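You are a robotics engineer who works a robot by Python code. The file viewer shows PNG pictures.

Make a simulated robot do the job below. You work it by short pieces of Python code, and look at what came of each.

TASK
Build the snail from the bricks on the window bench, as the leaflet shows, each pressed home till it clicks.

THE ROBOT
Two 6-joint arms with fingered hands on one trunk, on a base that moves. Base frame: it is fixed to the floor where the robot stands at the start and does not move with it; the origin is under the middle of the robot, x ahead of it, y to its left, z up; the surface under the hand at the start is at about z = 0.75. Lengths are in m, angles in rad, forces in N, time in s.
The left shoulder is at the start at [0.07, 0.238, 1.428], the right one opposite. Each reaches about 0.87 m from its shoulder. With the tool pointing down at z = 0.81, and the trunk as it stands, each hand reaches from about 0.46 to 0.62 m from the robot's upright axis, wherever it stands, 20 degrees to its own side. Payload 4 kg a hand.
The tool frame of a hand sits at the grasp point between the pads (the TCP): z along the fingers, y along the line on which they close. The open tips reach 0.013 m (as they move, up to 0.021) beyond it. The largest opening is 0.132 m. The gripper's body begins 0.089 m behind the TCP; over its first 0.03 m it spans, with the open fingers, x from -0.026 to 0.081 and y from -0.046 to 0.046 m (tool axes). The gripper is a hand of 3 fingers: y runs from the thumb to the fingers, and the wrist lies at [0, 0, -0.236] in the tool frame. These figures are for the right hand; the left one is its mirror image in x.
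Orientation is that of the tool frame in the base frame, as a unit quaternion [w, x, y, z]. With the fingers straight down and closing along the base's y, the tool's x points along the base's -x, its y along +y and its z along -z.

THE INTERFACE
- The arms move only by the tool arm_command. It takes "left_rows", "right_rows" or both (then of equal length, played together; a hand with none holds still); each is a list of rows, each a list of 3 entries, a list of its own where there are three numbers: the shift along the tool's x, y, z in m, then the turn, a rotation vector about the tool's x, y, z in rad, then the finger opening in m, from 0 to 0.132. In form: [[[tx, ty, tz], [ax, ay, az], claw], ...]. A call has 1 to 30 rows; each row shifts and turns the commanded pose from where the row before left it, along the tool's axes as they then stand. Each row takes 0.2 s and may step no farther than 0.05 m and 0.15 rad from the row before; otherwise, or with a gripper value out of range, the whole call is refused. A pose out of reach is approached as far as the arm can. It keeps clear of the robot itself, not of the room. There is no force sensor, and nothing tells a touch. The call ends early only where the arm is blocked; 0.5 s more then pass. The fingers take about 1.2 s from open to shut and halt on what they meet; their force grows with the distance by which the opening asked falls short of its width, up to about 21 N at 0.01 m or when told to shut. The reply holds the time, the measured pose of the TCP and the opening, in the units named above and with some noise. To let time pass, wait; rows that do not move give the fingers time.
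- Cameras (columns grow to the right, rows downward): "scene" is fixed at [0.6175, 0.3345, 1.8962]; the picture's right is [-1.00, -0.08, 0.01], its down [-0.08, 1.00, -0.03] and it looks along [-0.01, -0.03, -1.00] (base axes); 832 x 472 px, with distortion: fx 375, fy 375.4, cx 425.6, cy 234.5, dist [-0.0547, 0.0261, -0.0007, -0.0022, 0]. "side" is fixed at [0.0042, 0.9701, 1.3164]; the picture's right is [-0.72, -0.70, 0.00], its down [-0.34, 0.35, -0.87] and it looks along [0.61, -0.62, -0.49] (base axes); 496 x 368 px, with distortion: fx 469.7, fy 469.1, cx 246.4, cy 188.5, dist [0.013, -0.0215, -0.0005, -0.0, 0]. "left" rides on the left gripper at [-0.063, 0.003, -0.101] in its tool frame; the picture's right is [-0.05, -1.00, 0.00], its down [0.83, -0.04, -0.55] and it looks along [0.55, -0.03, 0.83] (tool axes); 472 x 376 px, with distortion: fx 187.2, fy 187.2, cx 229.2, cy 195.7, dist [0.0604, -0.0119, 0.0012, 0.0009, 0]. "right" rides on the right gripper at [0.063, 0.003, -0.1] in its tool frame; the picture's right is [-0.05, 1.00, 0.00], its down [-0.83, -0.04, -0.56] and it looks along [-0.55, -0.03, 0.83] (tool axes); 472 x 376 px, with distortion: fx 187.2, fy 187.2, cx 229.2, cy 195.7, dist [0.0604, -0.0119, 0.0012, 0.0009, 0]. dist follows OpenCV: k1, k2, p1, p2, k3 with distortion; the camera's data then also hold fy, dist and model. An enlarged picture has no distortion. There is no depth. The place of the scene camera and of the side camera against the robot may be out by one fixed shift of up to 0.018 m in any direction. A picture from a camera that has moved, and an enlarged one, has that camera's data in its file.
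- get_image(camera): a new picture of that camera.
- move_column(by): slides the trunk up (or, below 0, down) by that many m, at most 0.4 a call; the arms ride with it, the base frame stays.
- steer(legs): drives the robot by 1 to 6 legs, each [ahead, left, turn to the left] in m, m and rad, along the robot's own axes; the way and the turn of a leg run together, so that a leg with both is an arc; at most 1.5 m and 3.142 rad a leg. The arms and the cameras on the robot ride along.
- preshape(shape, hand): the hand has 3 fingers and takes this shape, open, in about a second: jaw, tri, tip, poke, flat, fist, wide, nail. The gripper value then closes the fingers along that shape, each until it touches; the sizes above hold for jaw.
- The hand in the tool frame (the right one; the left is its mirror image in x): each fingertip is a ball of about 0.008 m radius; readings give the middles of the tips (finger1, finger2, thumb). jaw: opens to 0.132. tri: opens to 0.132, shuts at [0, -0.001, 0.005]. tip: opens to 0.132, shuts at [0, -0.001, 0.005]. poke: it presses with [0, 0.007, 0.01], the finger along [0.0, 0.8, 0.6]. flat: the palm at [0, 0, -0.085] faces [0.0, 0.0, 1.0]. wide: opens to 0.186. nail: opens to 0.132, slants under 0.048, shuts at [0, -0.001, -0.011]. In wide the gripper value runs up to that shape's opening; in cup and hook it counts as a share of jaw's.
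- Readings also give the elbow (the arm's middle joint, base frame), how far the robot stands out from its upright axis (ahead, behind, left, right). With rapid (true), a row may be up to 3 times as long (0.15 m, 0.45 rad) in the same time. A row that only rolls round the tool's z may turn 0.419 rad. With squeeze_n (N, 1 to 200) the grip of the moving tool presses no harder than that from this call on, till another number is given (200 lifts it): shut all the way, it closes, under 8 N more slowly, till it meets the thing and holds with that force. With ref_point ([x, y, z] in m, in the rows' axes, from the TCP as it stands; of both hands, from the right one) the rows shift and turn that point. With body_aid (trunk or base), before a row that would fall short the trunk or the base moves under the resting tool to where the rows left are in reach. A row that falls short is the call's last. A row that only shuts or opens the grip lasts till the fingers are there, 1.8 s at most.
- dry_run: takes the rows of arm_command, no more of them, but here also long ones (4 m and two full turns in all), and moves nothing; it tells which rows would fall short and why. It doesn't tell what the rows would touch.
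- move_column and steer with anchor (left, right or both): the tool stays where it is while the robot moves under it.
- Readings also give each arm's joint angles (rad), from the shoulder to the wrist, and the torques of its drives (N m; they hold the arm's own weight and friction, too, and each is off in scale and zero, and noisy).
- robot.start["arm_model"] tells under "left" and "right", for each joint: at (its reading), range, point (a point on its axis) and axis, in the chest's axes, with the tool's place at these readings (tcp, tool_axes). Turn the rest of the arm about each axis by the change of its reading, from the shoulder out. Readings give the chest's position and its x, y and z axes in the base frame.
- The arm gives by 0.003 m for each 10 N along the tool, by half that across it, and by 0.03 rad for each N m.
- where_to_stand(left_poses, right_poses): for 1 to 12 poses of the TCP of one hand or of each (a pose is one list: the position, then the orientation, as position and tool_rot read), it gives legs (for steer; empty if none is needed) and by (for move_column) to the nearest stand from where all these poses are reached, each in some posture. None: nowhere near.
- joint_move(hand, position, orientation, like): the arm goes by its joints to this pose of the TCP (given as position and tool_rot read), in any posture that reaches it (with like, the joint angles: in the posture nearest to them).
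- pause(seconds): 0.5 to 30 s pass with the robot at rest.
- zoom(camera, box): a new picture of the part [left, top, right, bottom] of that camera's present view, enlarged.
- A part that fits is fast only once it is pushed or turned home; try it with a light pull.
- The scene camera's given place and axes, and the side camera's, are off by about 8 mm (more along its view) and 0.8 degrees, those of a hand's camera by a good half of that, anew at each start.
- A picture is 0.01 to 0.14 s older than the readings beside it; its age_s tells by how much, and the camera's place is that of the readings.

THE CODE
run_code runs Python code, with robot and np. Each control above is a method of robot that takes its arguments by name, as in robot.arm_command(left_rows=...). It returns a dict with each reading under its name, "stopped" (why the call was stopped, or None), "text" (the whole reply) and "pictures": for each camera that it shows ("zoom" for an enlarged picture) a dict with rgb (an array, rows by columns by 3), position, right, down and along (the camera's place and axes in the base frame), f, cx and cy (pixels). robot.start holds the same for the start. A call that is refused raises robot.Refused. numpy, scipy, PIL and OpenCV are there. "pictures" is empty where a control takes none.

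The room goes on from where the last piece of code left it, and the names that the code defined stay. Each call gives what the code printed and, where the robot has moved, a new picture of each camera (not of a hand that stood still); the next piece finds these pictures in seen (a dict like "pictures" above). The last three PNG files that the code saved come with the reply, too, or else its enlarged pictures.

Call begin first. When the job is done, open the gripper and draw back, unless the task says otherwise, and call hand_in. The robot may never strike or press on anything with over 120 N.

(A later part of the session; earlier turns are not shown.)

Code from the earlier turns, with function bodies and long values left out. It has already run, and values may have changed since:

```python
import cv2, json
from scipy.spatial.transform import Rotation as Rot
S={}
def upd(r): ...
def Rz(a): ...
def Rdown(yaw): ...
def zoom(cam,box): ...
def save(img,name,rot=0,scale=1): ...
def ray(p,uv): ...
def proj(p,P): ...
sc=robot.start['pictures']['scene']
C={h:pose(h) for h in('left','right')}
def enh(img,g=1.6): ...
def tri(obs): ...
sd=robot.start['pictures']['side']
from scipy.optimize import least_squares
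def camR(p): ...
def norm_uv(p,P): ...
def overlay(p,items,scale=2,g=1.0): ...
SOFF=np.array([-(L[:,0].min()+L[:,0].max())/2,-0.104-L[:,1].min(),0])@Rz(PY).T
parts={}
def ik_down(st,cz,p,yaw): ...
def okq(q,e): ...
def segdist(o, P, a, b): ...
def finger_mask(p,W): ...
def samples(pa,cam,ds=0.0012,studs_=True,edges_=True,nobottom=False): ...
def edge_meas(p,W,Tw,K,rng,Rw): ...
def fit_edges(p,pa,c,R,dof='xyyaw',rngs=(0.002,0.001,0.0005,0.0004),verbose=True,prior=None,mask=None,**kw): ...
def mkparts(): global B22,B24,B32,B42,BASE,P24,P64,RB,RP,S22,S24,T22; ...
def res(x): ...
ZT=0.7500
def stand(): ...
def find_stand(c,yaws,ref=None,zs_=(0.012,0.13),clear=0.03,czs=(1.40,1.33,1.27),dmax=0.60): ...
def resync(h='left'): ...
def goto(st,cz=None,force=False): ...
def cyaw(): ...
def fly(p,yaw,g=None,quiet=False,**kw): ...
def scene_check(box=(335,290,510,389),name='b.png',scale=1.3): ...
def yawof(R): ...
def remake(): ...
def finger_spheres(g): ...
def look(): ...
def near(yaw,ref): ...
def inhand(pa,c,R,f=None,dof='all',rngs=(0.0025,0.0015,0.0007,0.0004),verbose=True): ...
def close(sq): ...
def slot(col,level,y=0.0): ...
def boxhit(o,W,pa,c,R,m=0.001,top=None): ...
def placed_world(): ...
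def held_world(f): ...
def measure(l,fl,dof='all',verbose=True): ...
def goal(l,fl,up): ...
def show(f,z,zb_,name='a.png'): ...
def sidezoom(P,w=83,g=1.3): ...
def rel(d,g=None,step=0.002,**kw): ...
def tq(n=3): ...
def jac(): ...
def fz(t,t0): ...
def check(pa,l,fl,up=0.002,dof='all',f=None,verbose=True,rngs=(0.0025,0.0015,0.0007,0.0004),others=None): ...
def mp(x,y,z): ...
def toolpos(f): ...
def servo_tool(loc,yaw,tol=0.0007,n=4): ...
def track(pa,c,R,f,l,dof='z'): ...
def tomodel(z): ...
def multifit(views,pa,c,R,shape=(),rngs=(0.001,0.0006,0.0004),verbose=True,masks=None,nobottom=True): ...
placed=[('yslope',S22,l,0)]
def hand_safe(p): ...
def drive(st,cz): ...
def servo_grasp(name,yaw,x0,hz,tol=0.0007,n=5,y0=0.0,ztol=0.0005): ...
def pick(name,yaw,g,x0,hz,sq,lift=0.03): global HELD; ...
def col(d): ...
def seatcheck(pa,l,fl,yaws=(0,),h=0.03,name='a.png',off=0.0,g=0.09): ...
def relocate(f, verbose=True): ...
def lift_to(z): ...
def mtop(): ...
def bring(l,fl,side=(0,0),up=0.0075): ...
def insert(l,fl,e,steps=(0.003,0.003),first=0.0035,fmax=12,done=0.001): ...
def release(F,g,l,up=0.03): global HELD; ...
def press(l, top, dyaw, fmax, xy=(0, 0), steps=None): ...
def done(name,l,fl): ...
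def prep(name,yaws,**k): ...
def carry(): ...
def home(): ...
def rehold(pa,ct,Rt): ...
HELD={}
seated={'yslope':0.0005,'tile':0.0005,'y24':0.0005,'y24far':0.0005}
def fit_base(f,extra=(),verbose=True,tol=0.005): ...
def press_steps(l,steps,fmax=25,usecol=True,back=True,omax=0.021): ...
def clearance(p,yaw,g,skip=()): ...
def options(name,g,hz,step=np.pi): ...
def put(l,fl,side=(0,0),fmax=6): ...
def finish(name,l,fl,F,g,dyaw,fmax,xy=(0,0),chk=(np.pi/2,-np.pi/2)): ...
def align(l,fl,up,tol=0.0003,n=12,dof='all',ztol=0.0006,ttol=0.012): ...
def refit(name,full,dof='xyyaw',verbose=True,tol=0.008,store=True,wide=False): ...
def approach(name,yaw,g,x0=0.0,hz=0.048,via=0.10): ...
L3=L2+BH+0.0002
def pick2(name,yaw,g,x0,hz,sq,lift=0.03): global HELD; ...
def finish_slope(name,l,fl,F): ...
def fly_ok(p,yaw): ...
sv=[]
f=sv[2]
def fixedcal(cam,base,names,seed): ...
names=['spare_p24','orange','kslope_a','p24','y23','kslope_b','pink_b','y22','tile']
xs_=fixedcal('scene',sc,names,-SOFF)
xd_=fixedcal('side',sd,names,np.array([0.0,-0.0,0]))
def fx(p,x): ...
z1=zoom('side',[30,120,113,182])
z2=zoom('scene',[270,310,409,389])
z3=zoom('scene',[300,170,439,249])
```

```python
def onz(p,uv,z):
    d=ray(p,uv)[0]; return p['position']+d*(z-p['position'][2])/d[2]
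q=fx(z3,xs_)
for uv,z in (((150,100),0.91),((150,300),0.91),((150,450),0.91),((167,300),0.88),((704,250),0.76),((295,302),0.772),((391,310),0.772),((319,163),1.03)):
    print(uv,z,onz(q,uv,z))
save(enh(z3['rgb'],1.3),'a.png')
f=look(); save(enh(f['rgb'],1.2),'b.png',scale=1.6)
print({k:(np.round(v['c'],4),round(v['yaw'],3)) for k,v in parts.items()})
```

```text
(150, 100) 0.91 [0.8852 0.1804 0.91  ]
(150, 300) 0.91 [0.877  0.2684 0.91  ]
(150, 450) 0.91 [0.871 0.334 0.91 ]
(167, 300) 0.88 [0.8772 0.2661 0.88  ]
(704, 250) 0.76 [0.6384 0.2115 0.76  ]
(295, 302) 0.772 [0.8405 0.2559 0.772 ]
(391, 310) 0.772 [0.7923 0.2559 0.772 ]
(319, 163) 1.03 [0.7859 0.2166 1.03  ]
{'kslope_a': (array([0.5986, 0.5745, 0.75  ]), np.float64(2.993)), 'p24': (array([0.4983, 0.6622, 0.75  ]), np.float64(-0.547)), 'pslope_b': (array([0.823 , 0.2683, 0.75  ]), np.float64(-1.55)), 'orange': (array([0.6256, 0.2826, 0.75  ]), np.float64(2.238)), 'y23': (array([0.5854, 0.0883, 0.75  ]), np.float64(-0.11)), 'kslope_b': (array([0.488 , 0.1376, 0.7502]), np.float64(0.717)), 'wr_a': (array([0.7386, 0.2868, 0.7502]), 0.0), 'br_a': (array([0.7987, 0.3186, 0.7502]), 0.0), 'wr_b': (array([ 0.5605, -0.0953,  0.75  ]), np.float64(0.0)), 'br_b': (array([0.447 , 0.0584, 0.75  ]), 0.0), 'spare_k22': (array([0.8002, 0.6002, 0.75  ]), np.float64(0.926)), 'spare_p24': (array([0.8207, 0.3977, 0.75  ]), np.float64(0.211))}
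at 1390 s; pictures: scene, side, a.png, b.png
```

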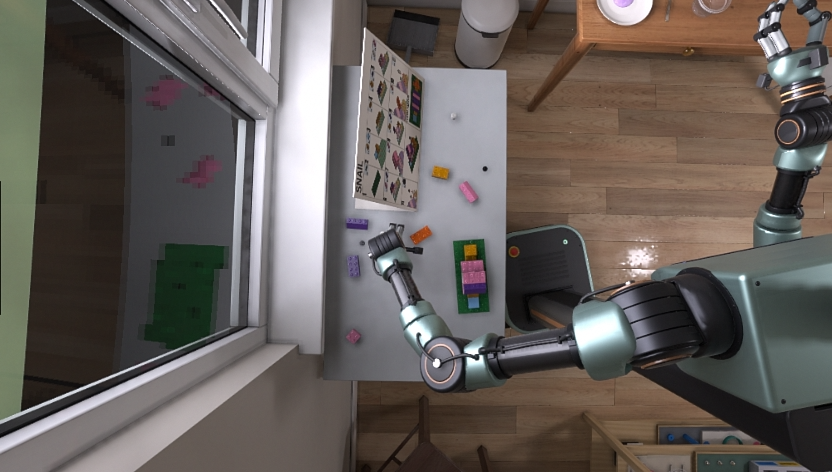

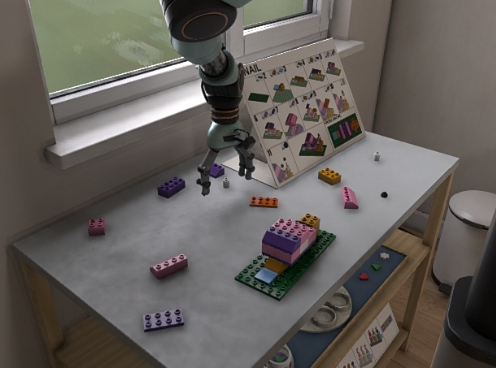

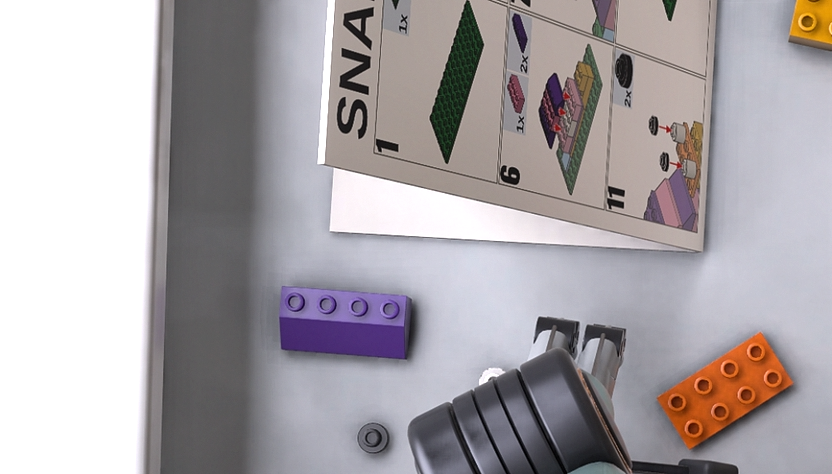

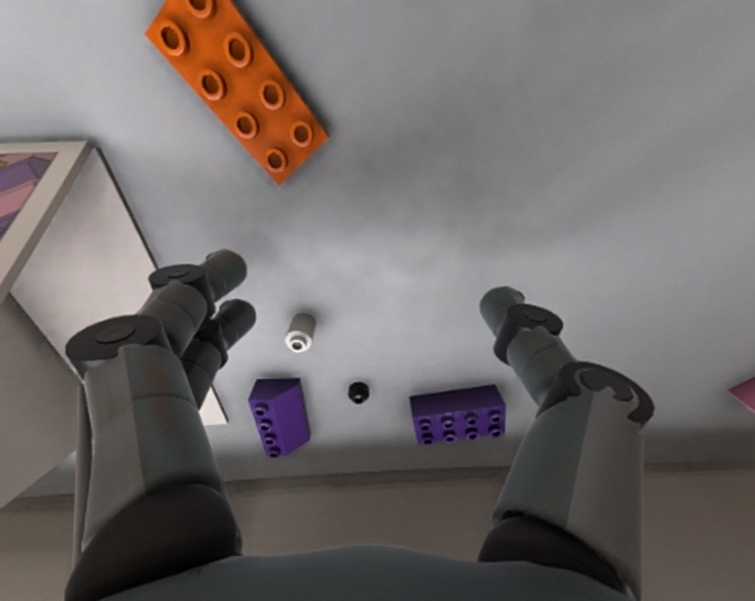

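```python
parts['wr_a']['c']=np.array([0.7428,0.2912,ZT]); parts['br_a']['c']=np.array([0.8031,0.3237,ZT])
print(S['left_joints'] if 'left_joints' in S else [k for k in S])
for cz in (1.40,1.36,1.32,1.29):
    for p_ in ((0.77,0.33,0.81),(0.80,0.31,0.80),(0.82,0.267,0.80),(0.82,0.267,0.765)):
        q,e=ik_down(stand(),cz,p_,-4.69); print(cz,p_,np.round(q,2),round(e,4))
print(fly_ok([0.77,0.33,0.81],-4.69))
```

```text
['stopped', 'time', 'left_position', 'left_tool_rot', 'left_grip_width', 'left_shape', 'left_fingertips', 'left_joint angles', 'left_joint torques', 'left_elbow', 'right_position', 'right_tool_rot', 'right_grip_width', 'right_shape', 'right_fingertips', 'right_joint angles', 'right_joint torques', 'right_elbow', 'trunk travel left (down, up)', 'robot x, y, heading', 'stands out', 'chest position', 'chest axes', 'arm_model', 'right hand out of reach, approached as far as the arm can', "right joints allow a turn about the tool's z of", "left joints allow a turn about the tool's z of", 'left hand out of reach, approached as far as the arm can']
1.4 (0.77, 0.33, 0.81) [-0.19  0.95  0.    0.94  1.16 -1.06 -2.42] 0.0
1.4 (0.8, 0.31, 0.8) [ 0.14  0.86  0.    0.58  1.01 -1.09 -2.63] 0.0
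1.4 (0.82, 0.267, 0.8) [ 0.51  0.79  0.    0.19  0.8  -1.02 -2.78] 0.0099
1.4 (0.82, 0.267, 0.765) [ 0.47  0.76  0.    0.19  0.82 -0.94 -2.77] 0.0272
1.36 (0.77, 0.33, 0.81) [-1.64  2.05  0.    1.12  3.3  -0.43 -3.06] 0.0
1.36 (0.8, 0.31, 0.8) [-0.05  0.97  0.    0.85  1.13 -1.15 -2.47] 0.0
1.36 (0.82, 0.267, 0.8) [ 0.3   0.86  0.    0.54  0.9  -1.19 -2.62] 0.0
1.36 (0.82, 0.267, 0.765) [ 0.52  0.8   0.    0.19  0.8  -1.03 -2.78] 0.0075
1.32 (0.77, 0.33, 0.81) [-0.58  1.3   0.    1.25  1.52 -0.94 -2.22] 0.0
1.32 (0.8, 0.31, 0.8) [-1.58  2.04  0.    1.02  3.16 -0.55 -2.94] 0.0
1.32 (0.82, 0.267, 0.8) [ 0.14  0.96  0.    0.8   1.02 -1.27 -2.48] 0.0
1.32 (0.82, 0.267, 0.765) [ 0.28  0.88  0.    0.58  0.92 -1.2  -2.59] 0.0
1.29 (0.77, 0.33, 0.81) [-0.88  1.57  0.    1.3   1.89 -0.75 -2.25] 0.0071
1.29 (0.8, 0.31, 0.8) [-0.34  1.22  0.    1.13  1.41 -1.12 -2.3 ] 0.0
1.29 (0.82, 0.267, 0.8) [ 0.05  1.04  0.    0.92  1.11 -1.31 -2.4 ] 0.0
1.29 (0.82, 0.267, 0.765) [ 0.15  0.95  0.    0.77  1.   -1.26 -2.49] 0.0
every row is in reach
left fingertips at the last pose, as now bent (base frame): [[0.711, 0.341, 0.804], [0.713, 0.317, 0.805], [0.829, 0.331, 0.806]]
at 1390 s; pictures: scene, side
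```

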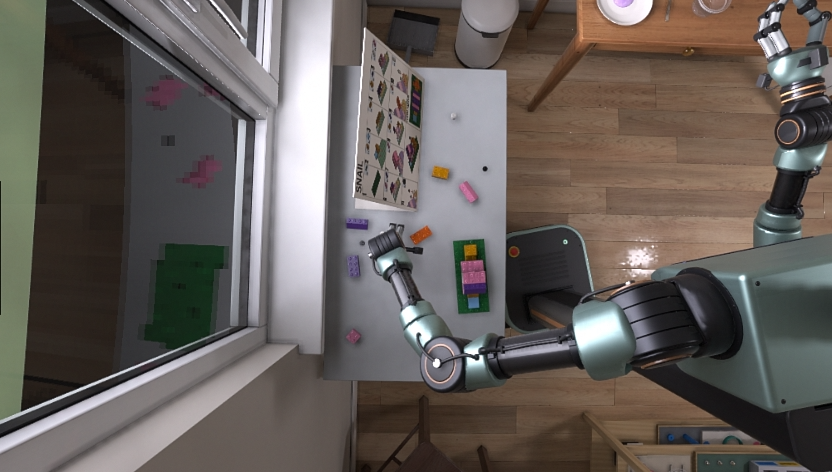

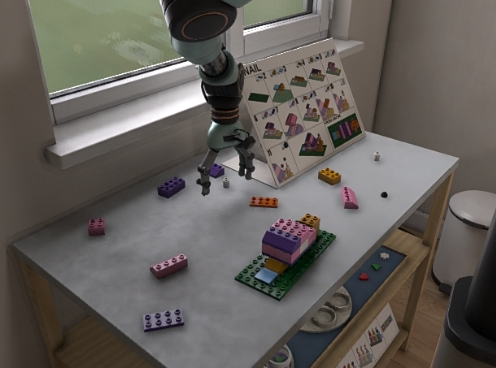

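```python
fly([0.775,0.33,0.81],-4.69,g=0.078,step=0.02)
r=upd(robot.move_column(by=-0.035,anchor='left')); print(r['stopped']); resync()
print(S['left_joint angles'],S['chest position'])
fly([0.795,0.315,0.805],-4.69,step=0.01)
f=look(); z,c,R,inl=refit('pslope_b',f,wide=True)
save(np.hstack([cv2.resize(enh(f['rgb'],1.2),None,fx=1.4,fy=1.4),cv2.resize(overlay(z,[(parts['pslope_b']['pa'],c,R)],scale=1.4,g=1.2),(660,526))]),'a.png')
zs=zoom('scene',[310,170,450,290]); save(enh(zs['rgb'],1.2),'b.png')
```

```text
left at [0.7763 0.3311 0.8097] err mm [ 1.3  1.1 -0.3] rot err [ 0.003  0.    -0.003] grip 0.0778 t 1393.0
None
[-0.337, 1.073, 0.0, 1.087, 1.279, -1.044, -2.323] [0.0553, 0.4019, 1.3673]
left at [0.7966 0.3145 0.8044] err mm [ 1.6 -0.5 -0.6] rot err [ 0.003  0.    -0.003] grip 0.0778 t 1395.7
  pslope_b inl 0.76 [0.8233 0.2671 0.7481] yaw -1.5486 shift mm [ 0.3 -1.2 -1.9] dyaw 0.002
at 1396 s; pictures: scene, right, left, side, a.png, b.png
```

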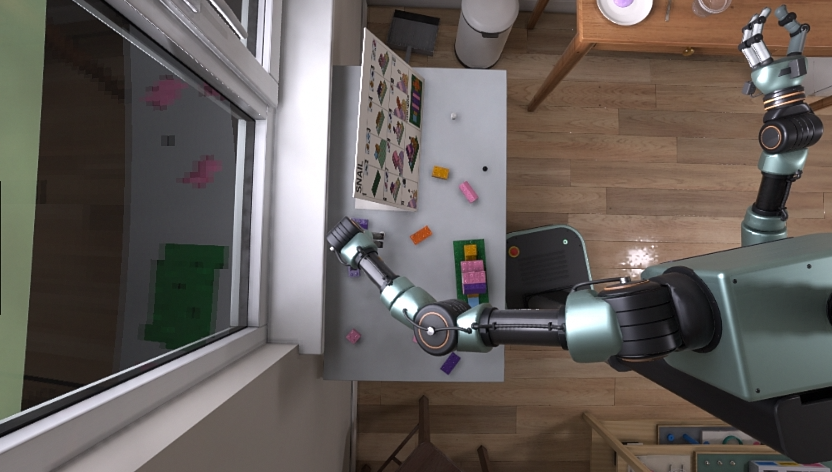

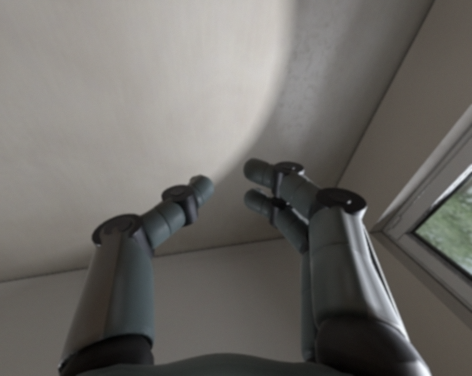

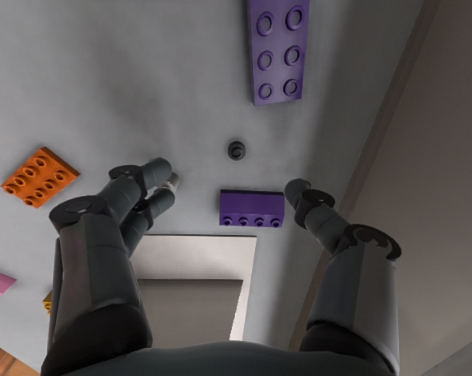

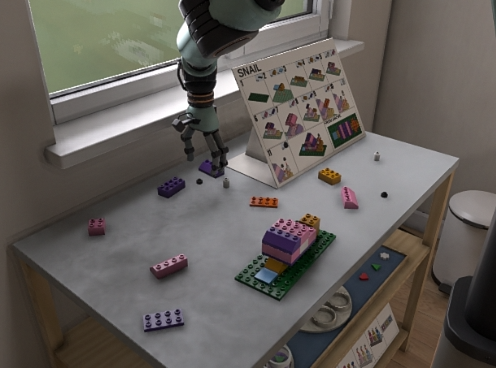

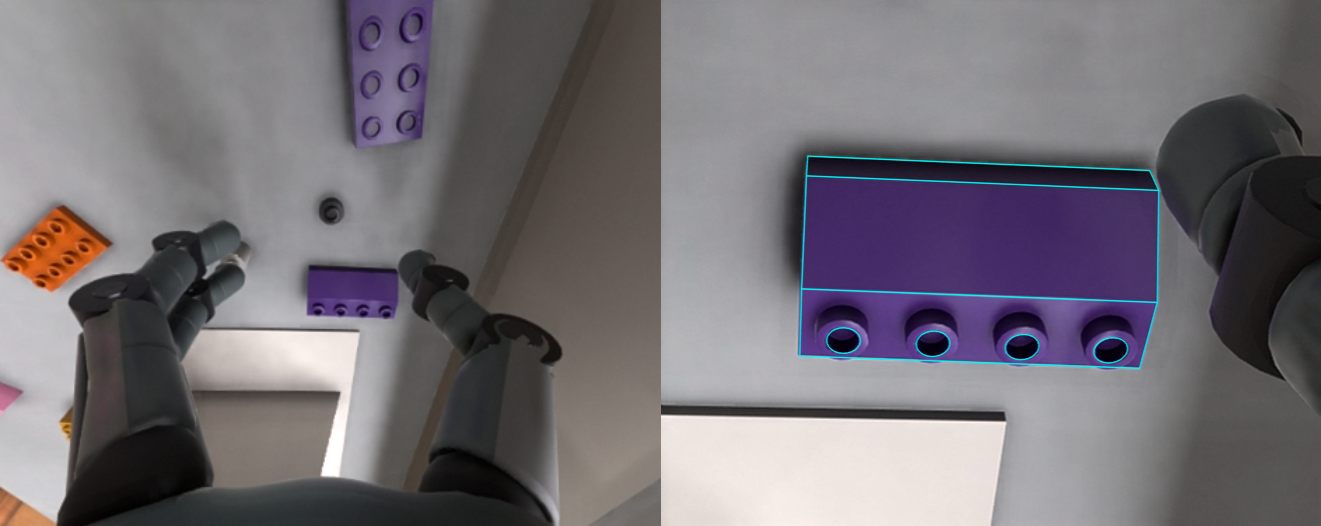

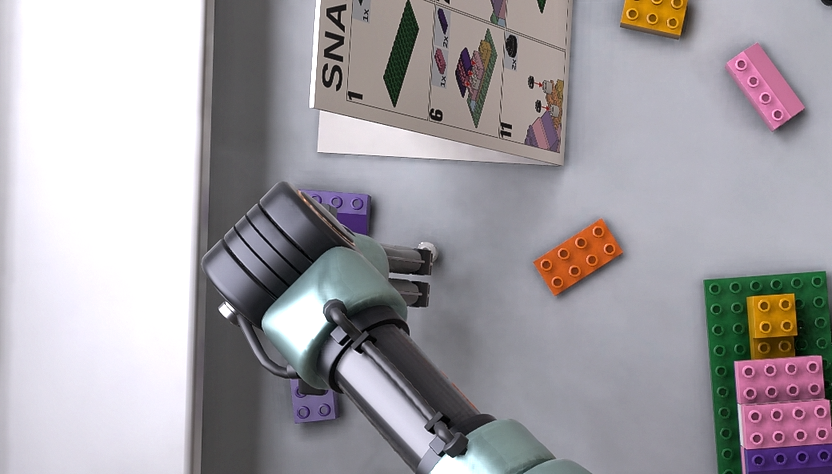

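```python
Rdown0=Rdown
LEAN=np.array([-0.07,0,0])
def Rdown(yaw): return Rot.from_rotvec(LEAN).as_matrix()@Rdown0(yaw)
r=upd(robot.move_column(by=-0.035,anchor='left')); print(r['stopped']); resync()
fly([0.812,0.29,0.80],-4.69,step=0.01)
print(S['left_joint angles'],S['chest position'])
zs=zoom('scene',[310,170,450,290]); save(enh(zs['rgb'],1.2),'b.png')
```

```text
None
left at [0.8135 0.2898 0.8012] err mm [ 1.5 -0.2  1.2] rot err [0.002 0.002 0.007] grip 0.0778 t 1399.1
[-0.099, 1.045, 0.0, 0.916, 1.257, -1.134, -2.457] [0.0555, 0.3998, 1.3311]
at 1399 s; pictures: scene, right, left, side, b.png
```

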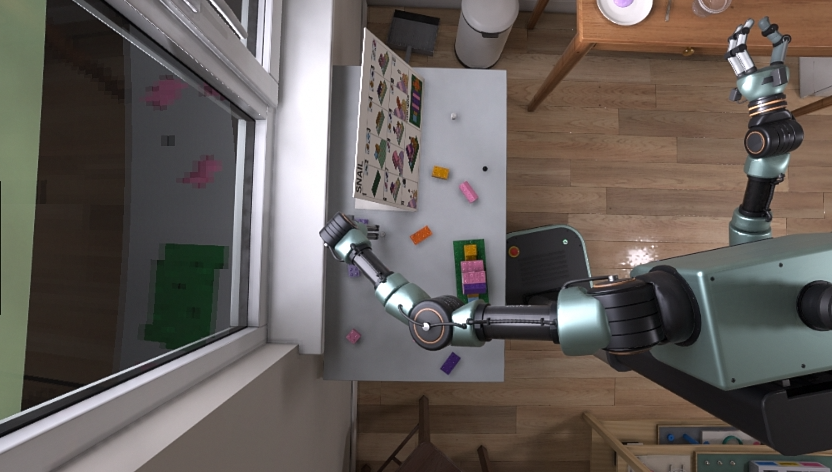

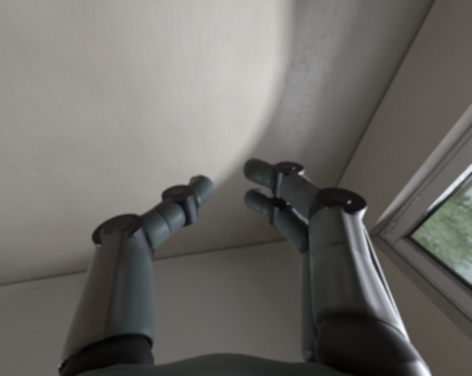

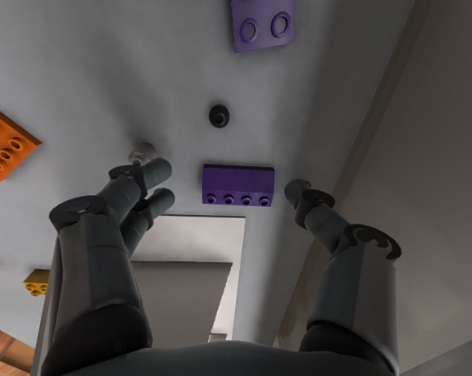

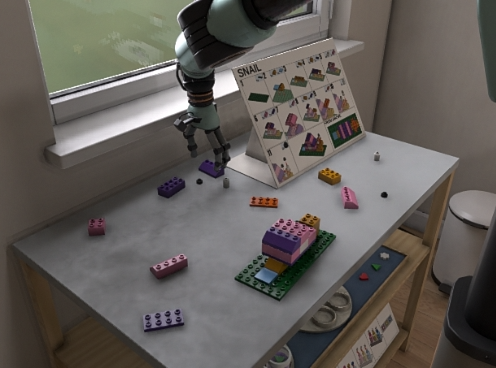

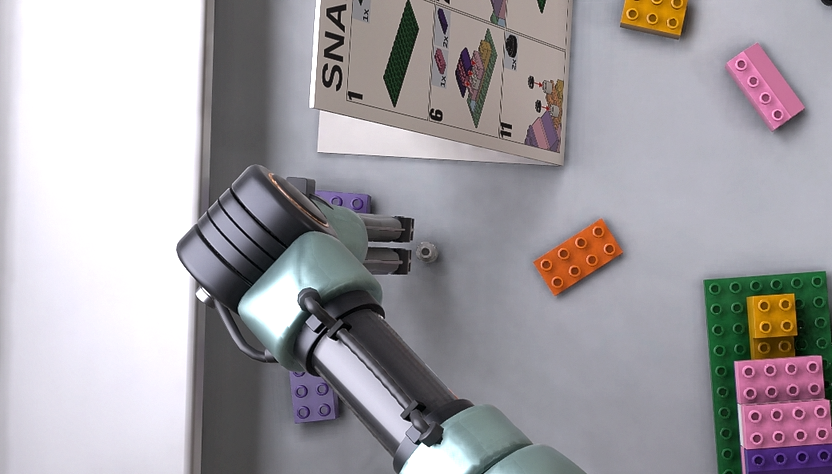

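```python
fly([0.815,0.275,0.791],-4.69,step=0.008)
f=look(); z,c,R,inl=refit('pslope_b',f)
v=parts['pslope_b']; yaw=v['yaw']-np.pi
fly(v['c']+Rz(v['yaw'])@[0.0008,0,0.034],yaw,step=0.005)
f=look(); z,c,R,inl=refit('pslope_b',f)
save(np.hstack([cv2.resize(enh(f['rgb'],1.2),None,fx=1.4,fy=1.4),cv2.resize(overlay(z,[(parts['pslope_b']['pa'],c,R)],scale=1.4,g=1.2),(660,526))]),'a.png')
zs=zoom('scene',[310,170,450,290]); save(enh(zs['rgb'],1.2),'b.png')
print(S['left_joint angles'],S['chest position'])
```

```text
left at [0.8159 0.275  0.793 ] err mm [0.9 0.  2. ] rot err [0.003 0.001 0.004] grip 0.0778 t 1400.1
  pslope_b inl 0.90 [0.8222 0.2675 0.7492] yaw -1.5468 shift mm [-1.1  0.4 -0.8] dyaw 0.002
left at [0.8213 0.2681 0.7843] err mm [-0.9  1.4  0.3] rot err [-0.006  0.002  0.003] grip 0.0778 t 1401.4
  pslope_b inl 0.91 [0.8227 0.268  0.7487] yaw -1.5485 shift mm [ 0.5  0.4 -1.3] dyaw -0.002
[0.115, 0.944, 0.0, 0.728, 1.107, -1.162, -2.557] [0.0555, 0.4001, 1.3322]
at 1402 s; pictures: scene, left, side, a.png, b.png
```

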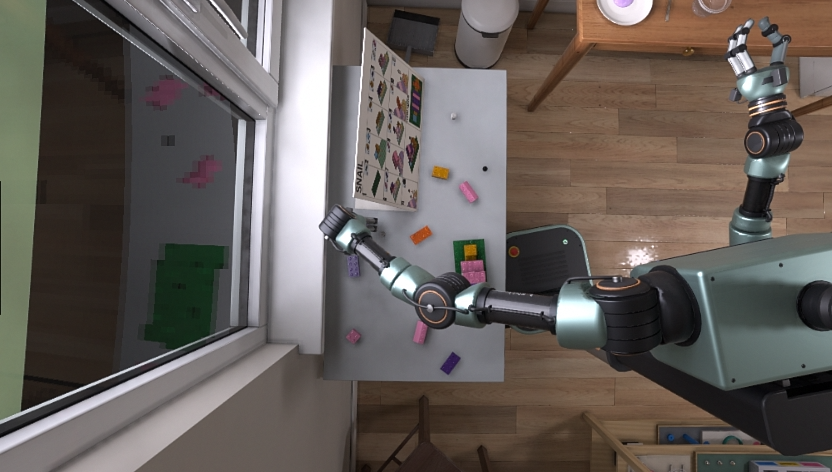

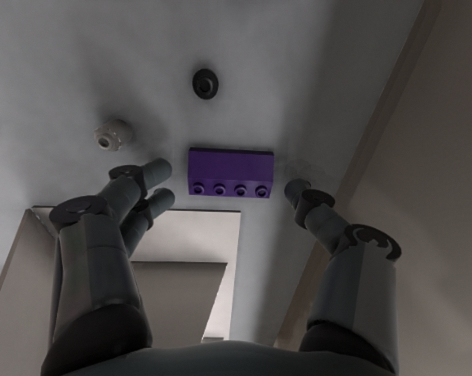

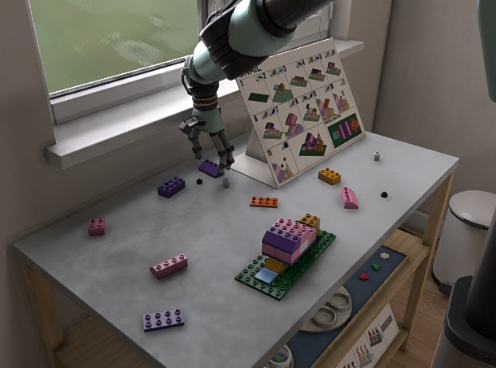

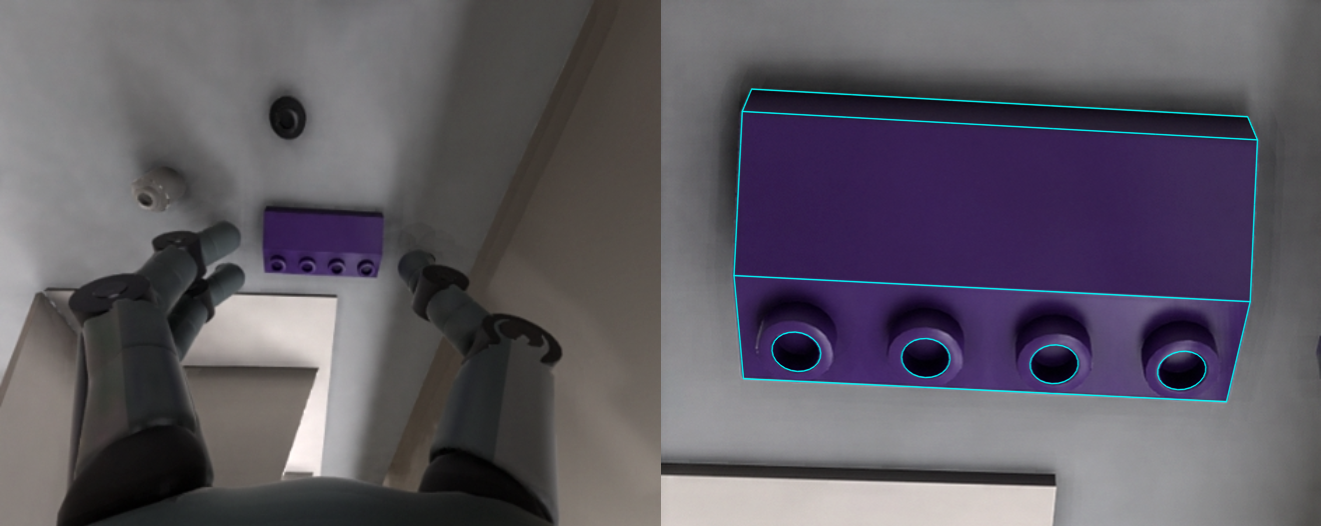

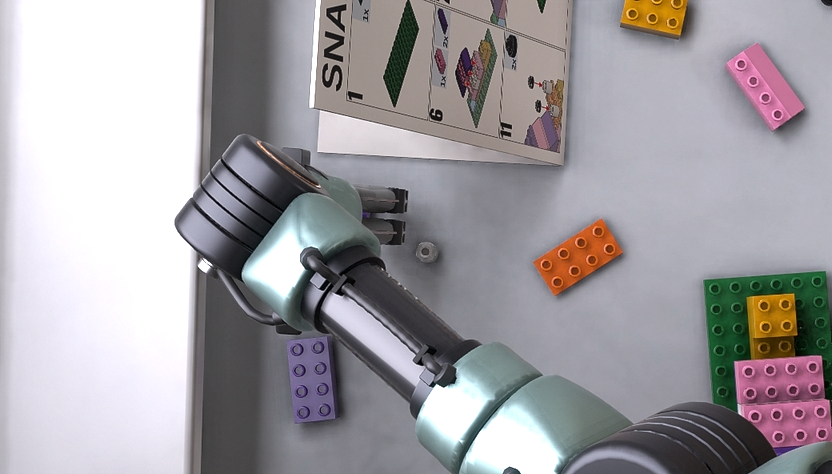

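```python
yaw=parts['pslope_b']['yaw']-np.pi
pick2('pslope_b',yaw,0.078,0.0008,0.0154,12,lift=0.014)
print(S['left_joint angles'],S['chest position'],C['left'][0])
```

```text
clearance [(8.0, 'wr_a'), (29.5, 'leaflet')]
  grasp err [ 1.7   1.3  -4.47] dyaw 0.003 inl 0.93 z 0.7497
  grasp err [-0.62 -0.68  0.07] dyaw 0.005 inl 0.95 z 0.7496
  grasp err [-0.03  0.49  0.66] dyaw -0.004 inl 0.95 z 0.7494
  grip 0.0583 [[-0.0124, 0.0384, 0.0058], [0.0121, 0.0373, 0.0054], [0.0006, -0.0383, 0.0035]]
  in hand: inl 0.81 c(tool mm) [-1.57 -0.65 16.04] tilt(world) [-0.0043 -0.0127] yaw-hand -3.1276 z 0.7496
  in hand: inl 0.95 c(tool mm) [-1.82 -0.69 15.67] tilt(world) [-0.0112 -0.0083] yaw-hand -3.1322 z 0.7693
  grip 0.058 [[-0.0125, 0.0367, 0.0048], [0.0121, 0.0373, 0.0054], [0.0006, -0.0383, 0.0035]]
[0.129, 0.941, 0.0, 0.717, 1.094, -1.166, -2.56] [0.0552, 0.4011, 1.3317] [0.8232 0.2672 0.7851]
at 1411 s; pictures: scene, right, left, side, a.png
```

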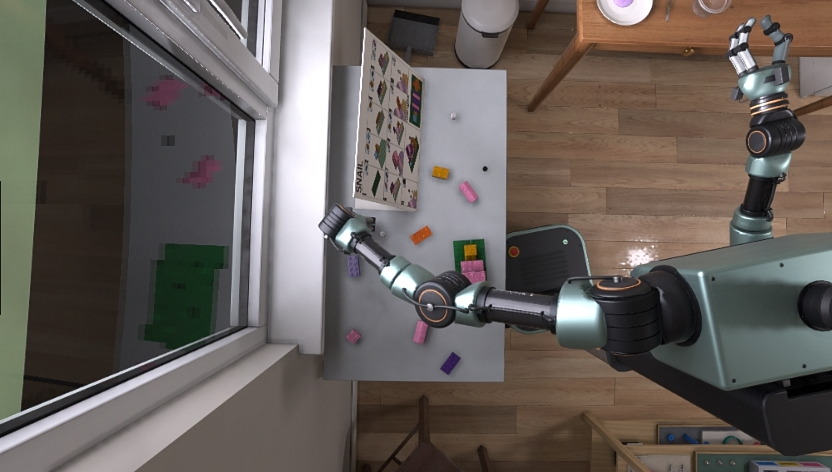

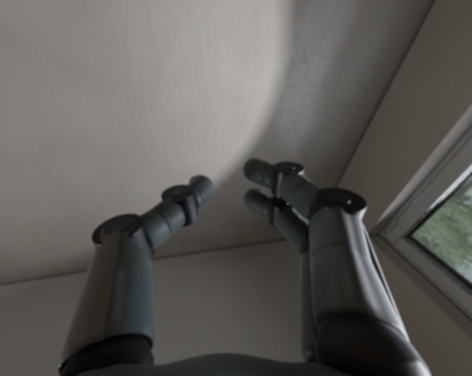

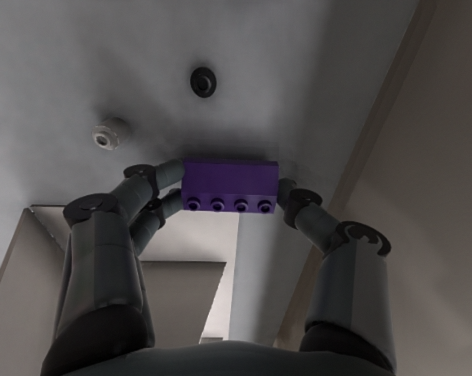

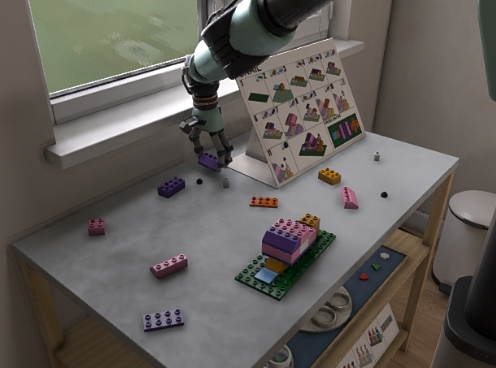

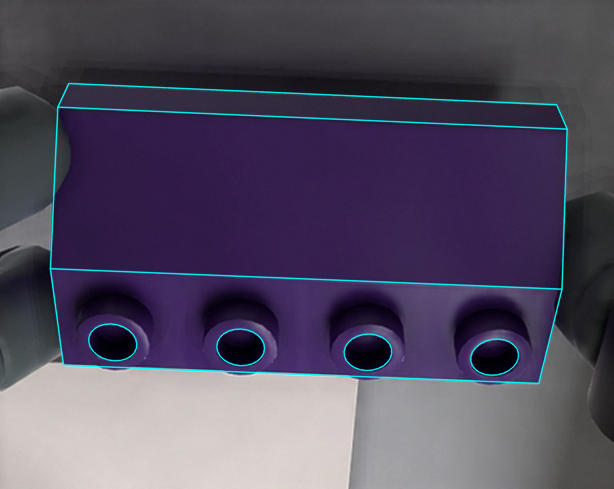

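```python
fly([0.812,0.288,0.795],-4.69,step=0.008,quiet=True)
fly([0.795,0.318,0.808],-4.69,step=0.01,quiet=True)
r=upd(robot.move_column(by=0.035,anchor='left')); print(r['stopped']); resync()
Rdown=Rdown0
fly([0.77,0.335,0.812],-4.69,step=0.01,quiet=True)
col(0.034); print(S['left_joint angles'],S['chest position'],C['left'][0])
f,z,c,R,ct,Rt,inl=rehold(HELD['pa'],HELD['ct'],HELD['Rt'])
for p_ in ((0.77,0.335,0.89),(0.74,0.35,0.87),(0.70,0.36,0.89),(0.64,0.3,0.89),(0.55,0.2,0.89),(0.50,0.076,0.9)):
    for cz in (1.40,1.46):
        q,e=ik_down(stand(),cz,p_,-3.5); print(cz,p_,np.round(q,2),round(e,4))
```

```text
None
[-0.398, 1.107, 0.0, 1.124, 1.332, -1.018, -2.309] [0.0568, 0.4002, 1.4011] [0.77  0.335 0.846]
  in hand: inl 0.84 c(tool mm) [-1.49 -1.08 16.24] tilt(world) [ 0.0636 -0.0082] yaw-hand -3.1273 z 0.8292
1.4 (0.77, 0.335, 0.89) [-1.28  1.82  0.    1.26  2.49 -0.48 -1.35] 0.0
1.46 (0.77, 0.335, 0.89) [-1.78  2.12  0.    1.04  3.56 -0.46 -2.03] 0.0
1.4 (0.74, 0.35, 0.87) [-0.78  1.36  0.    1.35  1.58 -0.77 -0.95] 0.0
1.46 (0.74, 0.35, 0.87) [-1.81  2.13  0.    1.13  3.74 -0.37 -2.21] 0.0
1.4 (0.7, 0.36, 0.89) [-1.04  1.57  0.    1.48  1.74 -0.57 -0.83] 0.0246
1.46 (0.7, 0.36, 0.89) [-0.72  1.18  0.    1.4   1.33 -0.81 -0.86] 0.0
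1.4 (0.64, 0.3, 0.89) [-0.95  1.57  0.    1.74  1.35 -0.65 -0.36] 0.008
1.46 (0.64, 0.3, 0.89) [-1.52  2.1   0.    1.59  1.88 -0.05 -0.42] 0.0
1.4 (0.55, 0.2, 0.89) [-0.33  0.81  0.    1.88  0.76 -1.46 -0.42] 0.0
1.46 (0.55, 0.2, 0.89) [-0.28  0.63  0.    1.7   0.62 -1.4  -0.57] 0.0
1.4 (0.5, 0.076, 0.9) [ 0.08  0.33  0.    1.69  0.34 -1.77 -0.6 ] 0.0
1.46 (0.5, 0.076, 0.9) [ 0.08  0.28  0.    1.51  0.28 -1.6  -0.66] 0.0
at 1418 s; pictures: scene, right, left, side, 3073_zoom.png
```

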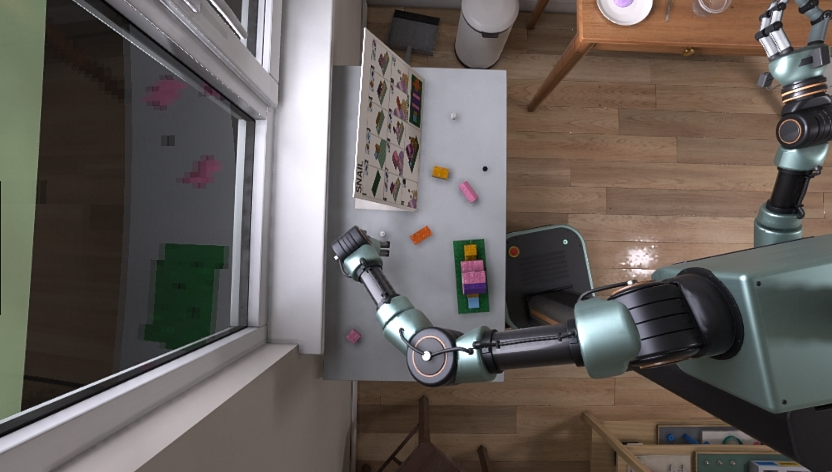

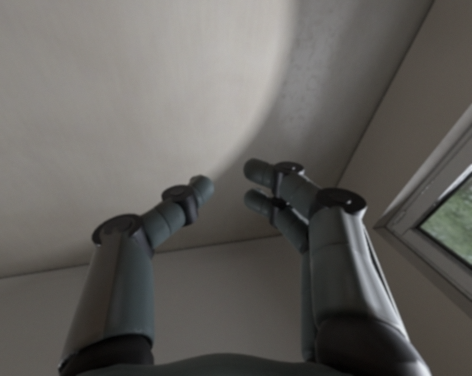

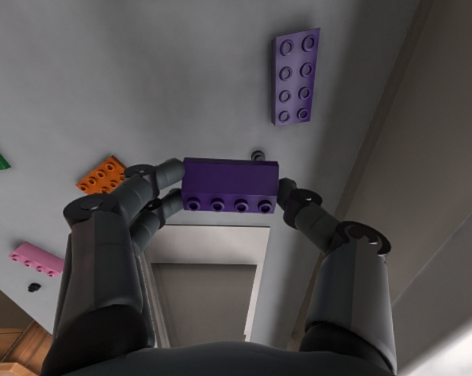

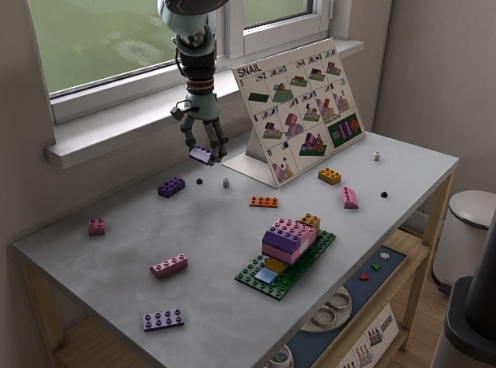

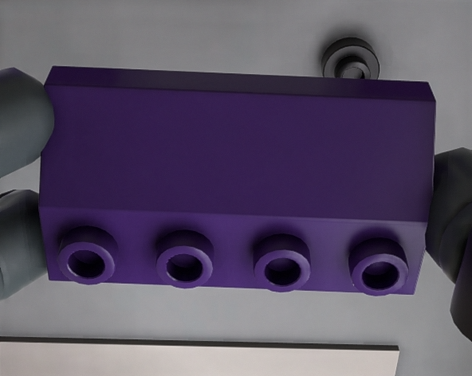

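```python
print(S['trunk travel left (down, up)'])
fly([0.75,0.335,0.812],-4.2,step=0.02,quiet=True)
col(0.045)
for p_,y_ in (((0.70,0.33,0.85),-3.4),((0.62,0.28,0.85),-3.0),((0.55,0.19,0.865),-2.7),((0.50,0.076,0.90),-2.637)):
    t=fly_ok(p_,y_); assert 'every row is in reach' in t,t
    fly(p_,y_,step=0.03,quiet=True); print(S['left_joint angles'],S['chest position'])
r=upd(robot.move_column(by=float(1.40-S['chest position'][2]),anchor='left')); resync()
home()
f,z,c,R,ct,Rt,inl=rehold(HELD['pa'],HELD['ct'],HELD['Rt'])
```

```text
[-0.848, 0.092]
[-0.49, 0.997, 0.0, 1.318, 1.129, -0.955, -0.796] [0.0542, 0.4017, 1.447]
[-0.471, 0.867, 0.0, 1.56, 0.867, -1.093, -0.147] [0.0555, 0.4008, 1.4474]
[-0.248, 0.583, 0.0, 1.665, 0.565, -1.403, 0.216] [0.0547, 0.401, 1.4472]
[0.066, 0.288, 0.0, 1.574, 0.283, -1.641, 0.227] [0.0546, 0.4005, 1.4472]
stand (-0.0033, 0.1027, -0.084) chest z 1.4026 hand [0.4688 0.4005 0.9008] clear 0.119
  in hand: inl 0.92 c(tool mm) [-1.89 -0.84 15.36] tilt(world) [-0.0873 -0.0105] yaw-hand -3.1224 z 0.8848
at 1436 s; pictures: scene, right, left, side, 3094_zoom.png
```

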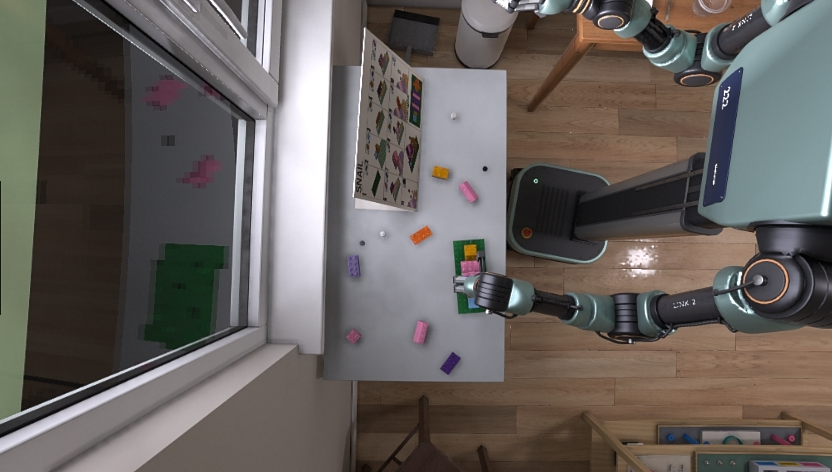

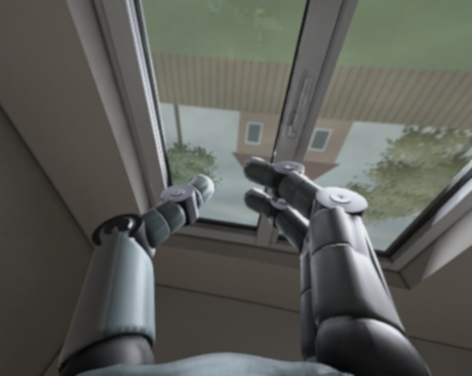

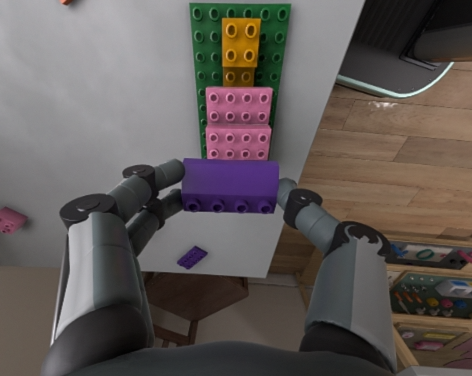

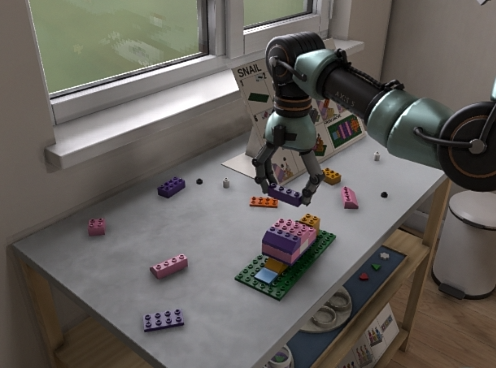

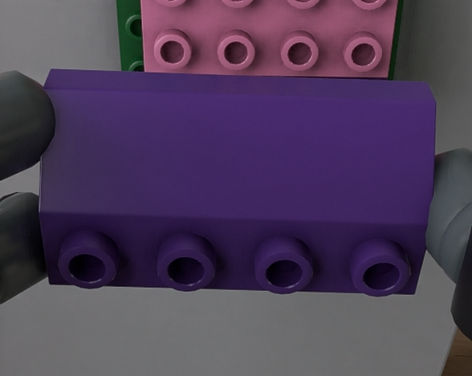

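```python
print(seated)
l=slot(8.5,L3); fl=1
f=look(); zb_=fit_base(f,[held_world(f)])
f,z,zb_,e,er=bring(l,fl,side=(0.0025,0)); show(f,z,zb_)
save(sidezoom(mp(0.02,0,0.055),w=83),'b.png',scale=1.6)
```

```text
{'yslope': 0.0005, 'tile': 0.0005, 'y24': 0.0005, 'y24far': 0.0005, 'p46': 0.0, 'y22': 0.0004, 'pink_a': 0.0001, 'white': 0.0002, 'pink_c': 0.0003, 'pink_b': 0.0001, 'pslope_a': 0.0002}
  base: 34/34 rms 0.100 [0.4607 0.3931 0.7487] yaw -1.3999 tilt [0.0018 0.0011]
  base: 20/20 rms 0.090 [0.4604 0.3929 0.7499] yaw -1.4002 tilt [0.005  0.0026]
  part vs slot mm [ 2.03 -0.18 41.69] rot [ 0.0107 -0.0272  0.0084] inl 0.94 in tool [-1.75 -0.8  15.32]
  part vs slot mm [ 2.29  0.76 28.59] rot [-0.0028  0.0034 -0.0057] inl 0.94 in tool [-1.82 -0.72 15.36]
  base: 24/24 rms 0.147 [0.4608 0.393  0.7485] yaw -1.4013 tilt [ 0.     -0.0005]
  part vs slot mm [ 2.98 -0.14  9.34] rot [0.0044 0.007  0.0033] inl 0.93 in tool [-1.74 -0.74 15.38]
  part vs slot mm [ 0.5  -0.68  6.92] rot [0.0039 0.0081 0.0034] inl 0.93 in tool [-1.71 -0.74 15.43]
  part vs slot mm [-0.19  0.15  7.15] rot [0.0045 0.0088 0.0031] inl 0.94 in tool [-1.72 -0.74 15.4 ]
at 1445 s; pictures: scene, left, side, a.png, b.png
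```

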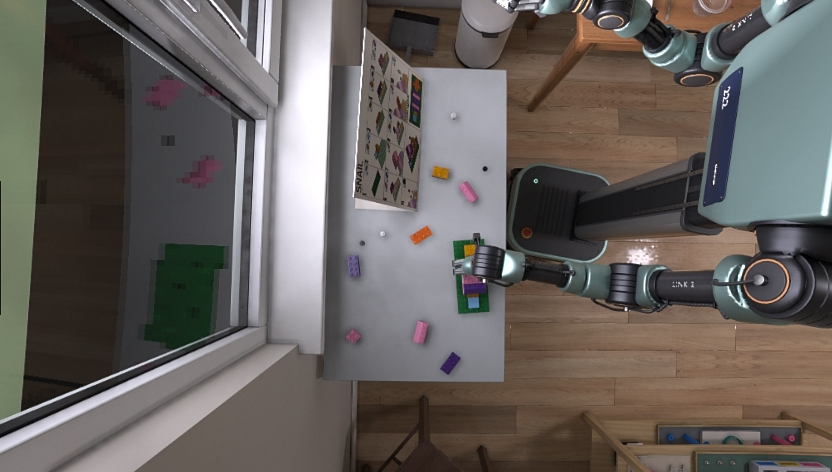

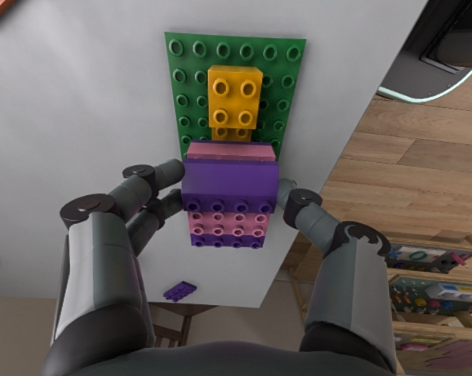

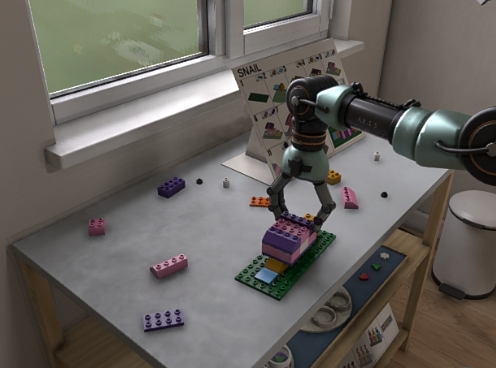

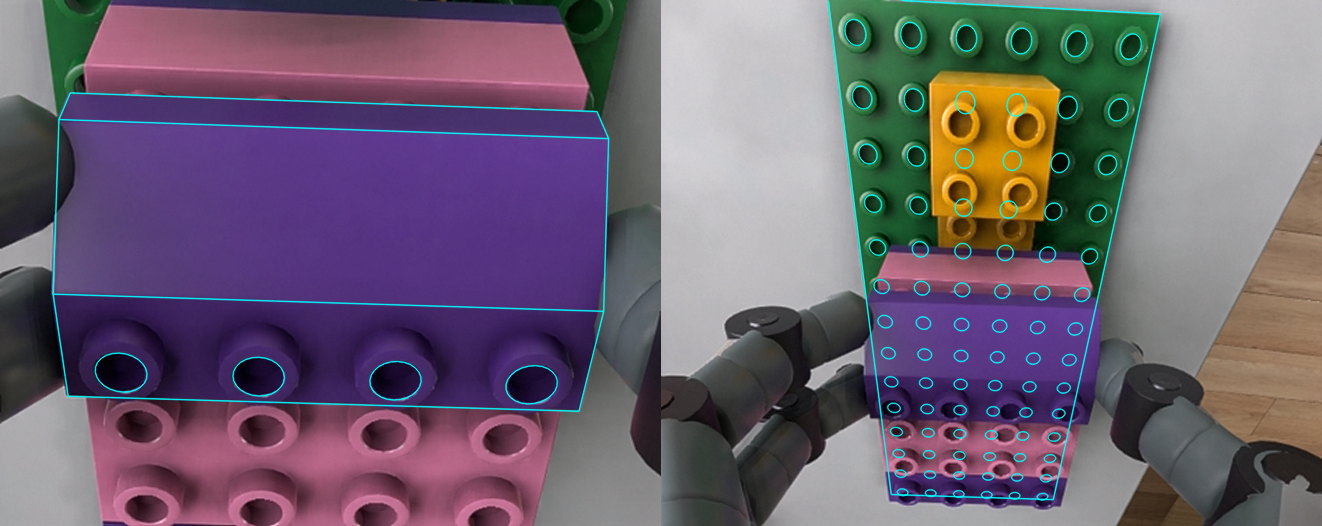

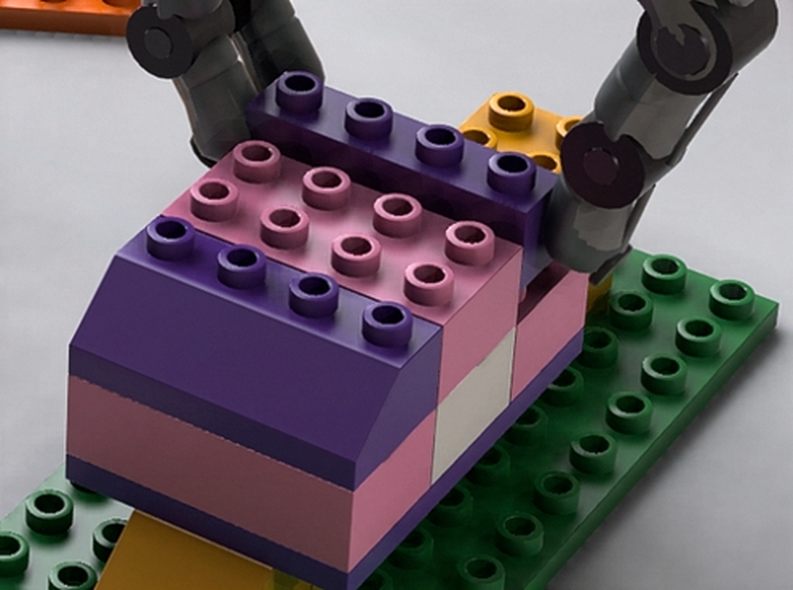

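```python
t0_=tq(2)
f,z,zb_,e,er,tot,F=insert(l,fl,e,first=0.003,steps=(0.003,),fmax=6)
show(f,z,zb_); save(sidezoom(mp(0.02,0,0.055),w=83),'b.png',scale=1.6)
```

```text
part vs slot mm [-0.61 -0.32  3.25] rot [-0.0009  0.0036  0.0043] inl 0.93 in tool [-1.7  -0.8  15.27]
     F~1.0 grip 0.058
  part vs slot mm [-0.57 -0.35  3.07] rot [-0.0026  0.0011  0.0035] inl 0.92 in tool [-1.68 -0.76 14.81]
     F~2.9 grip 0.058
at 1451 s; pictures: scene, right, left, side, a.png, b.png
```

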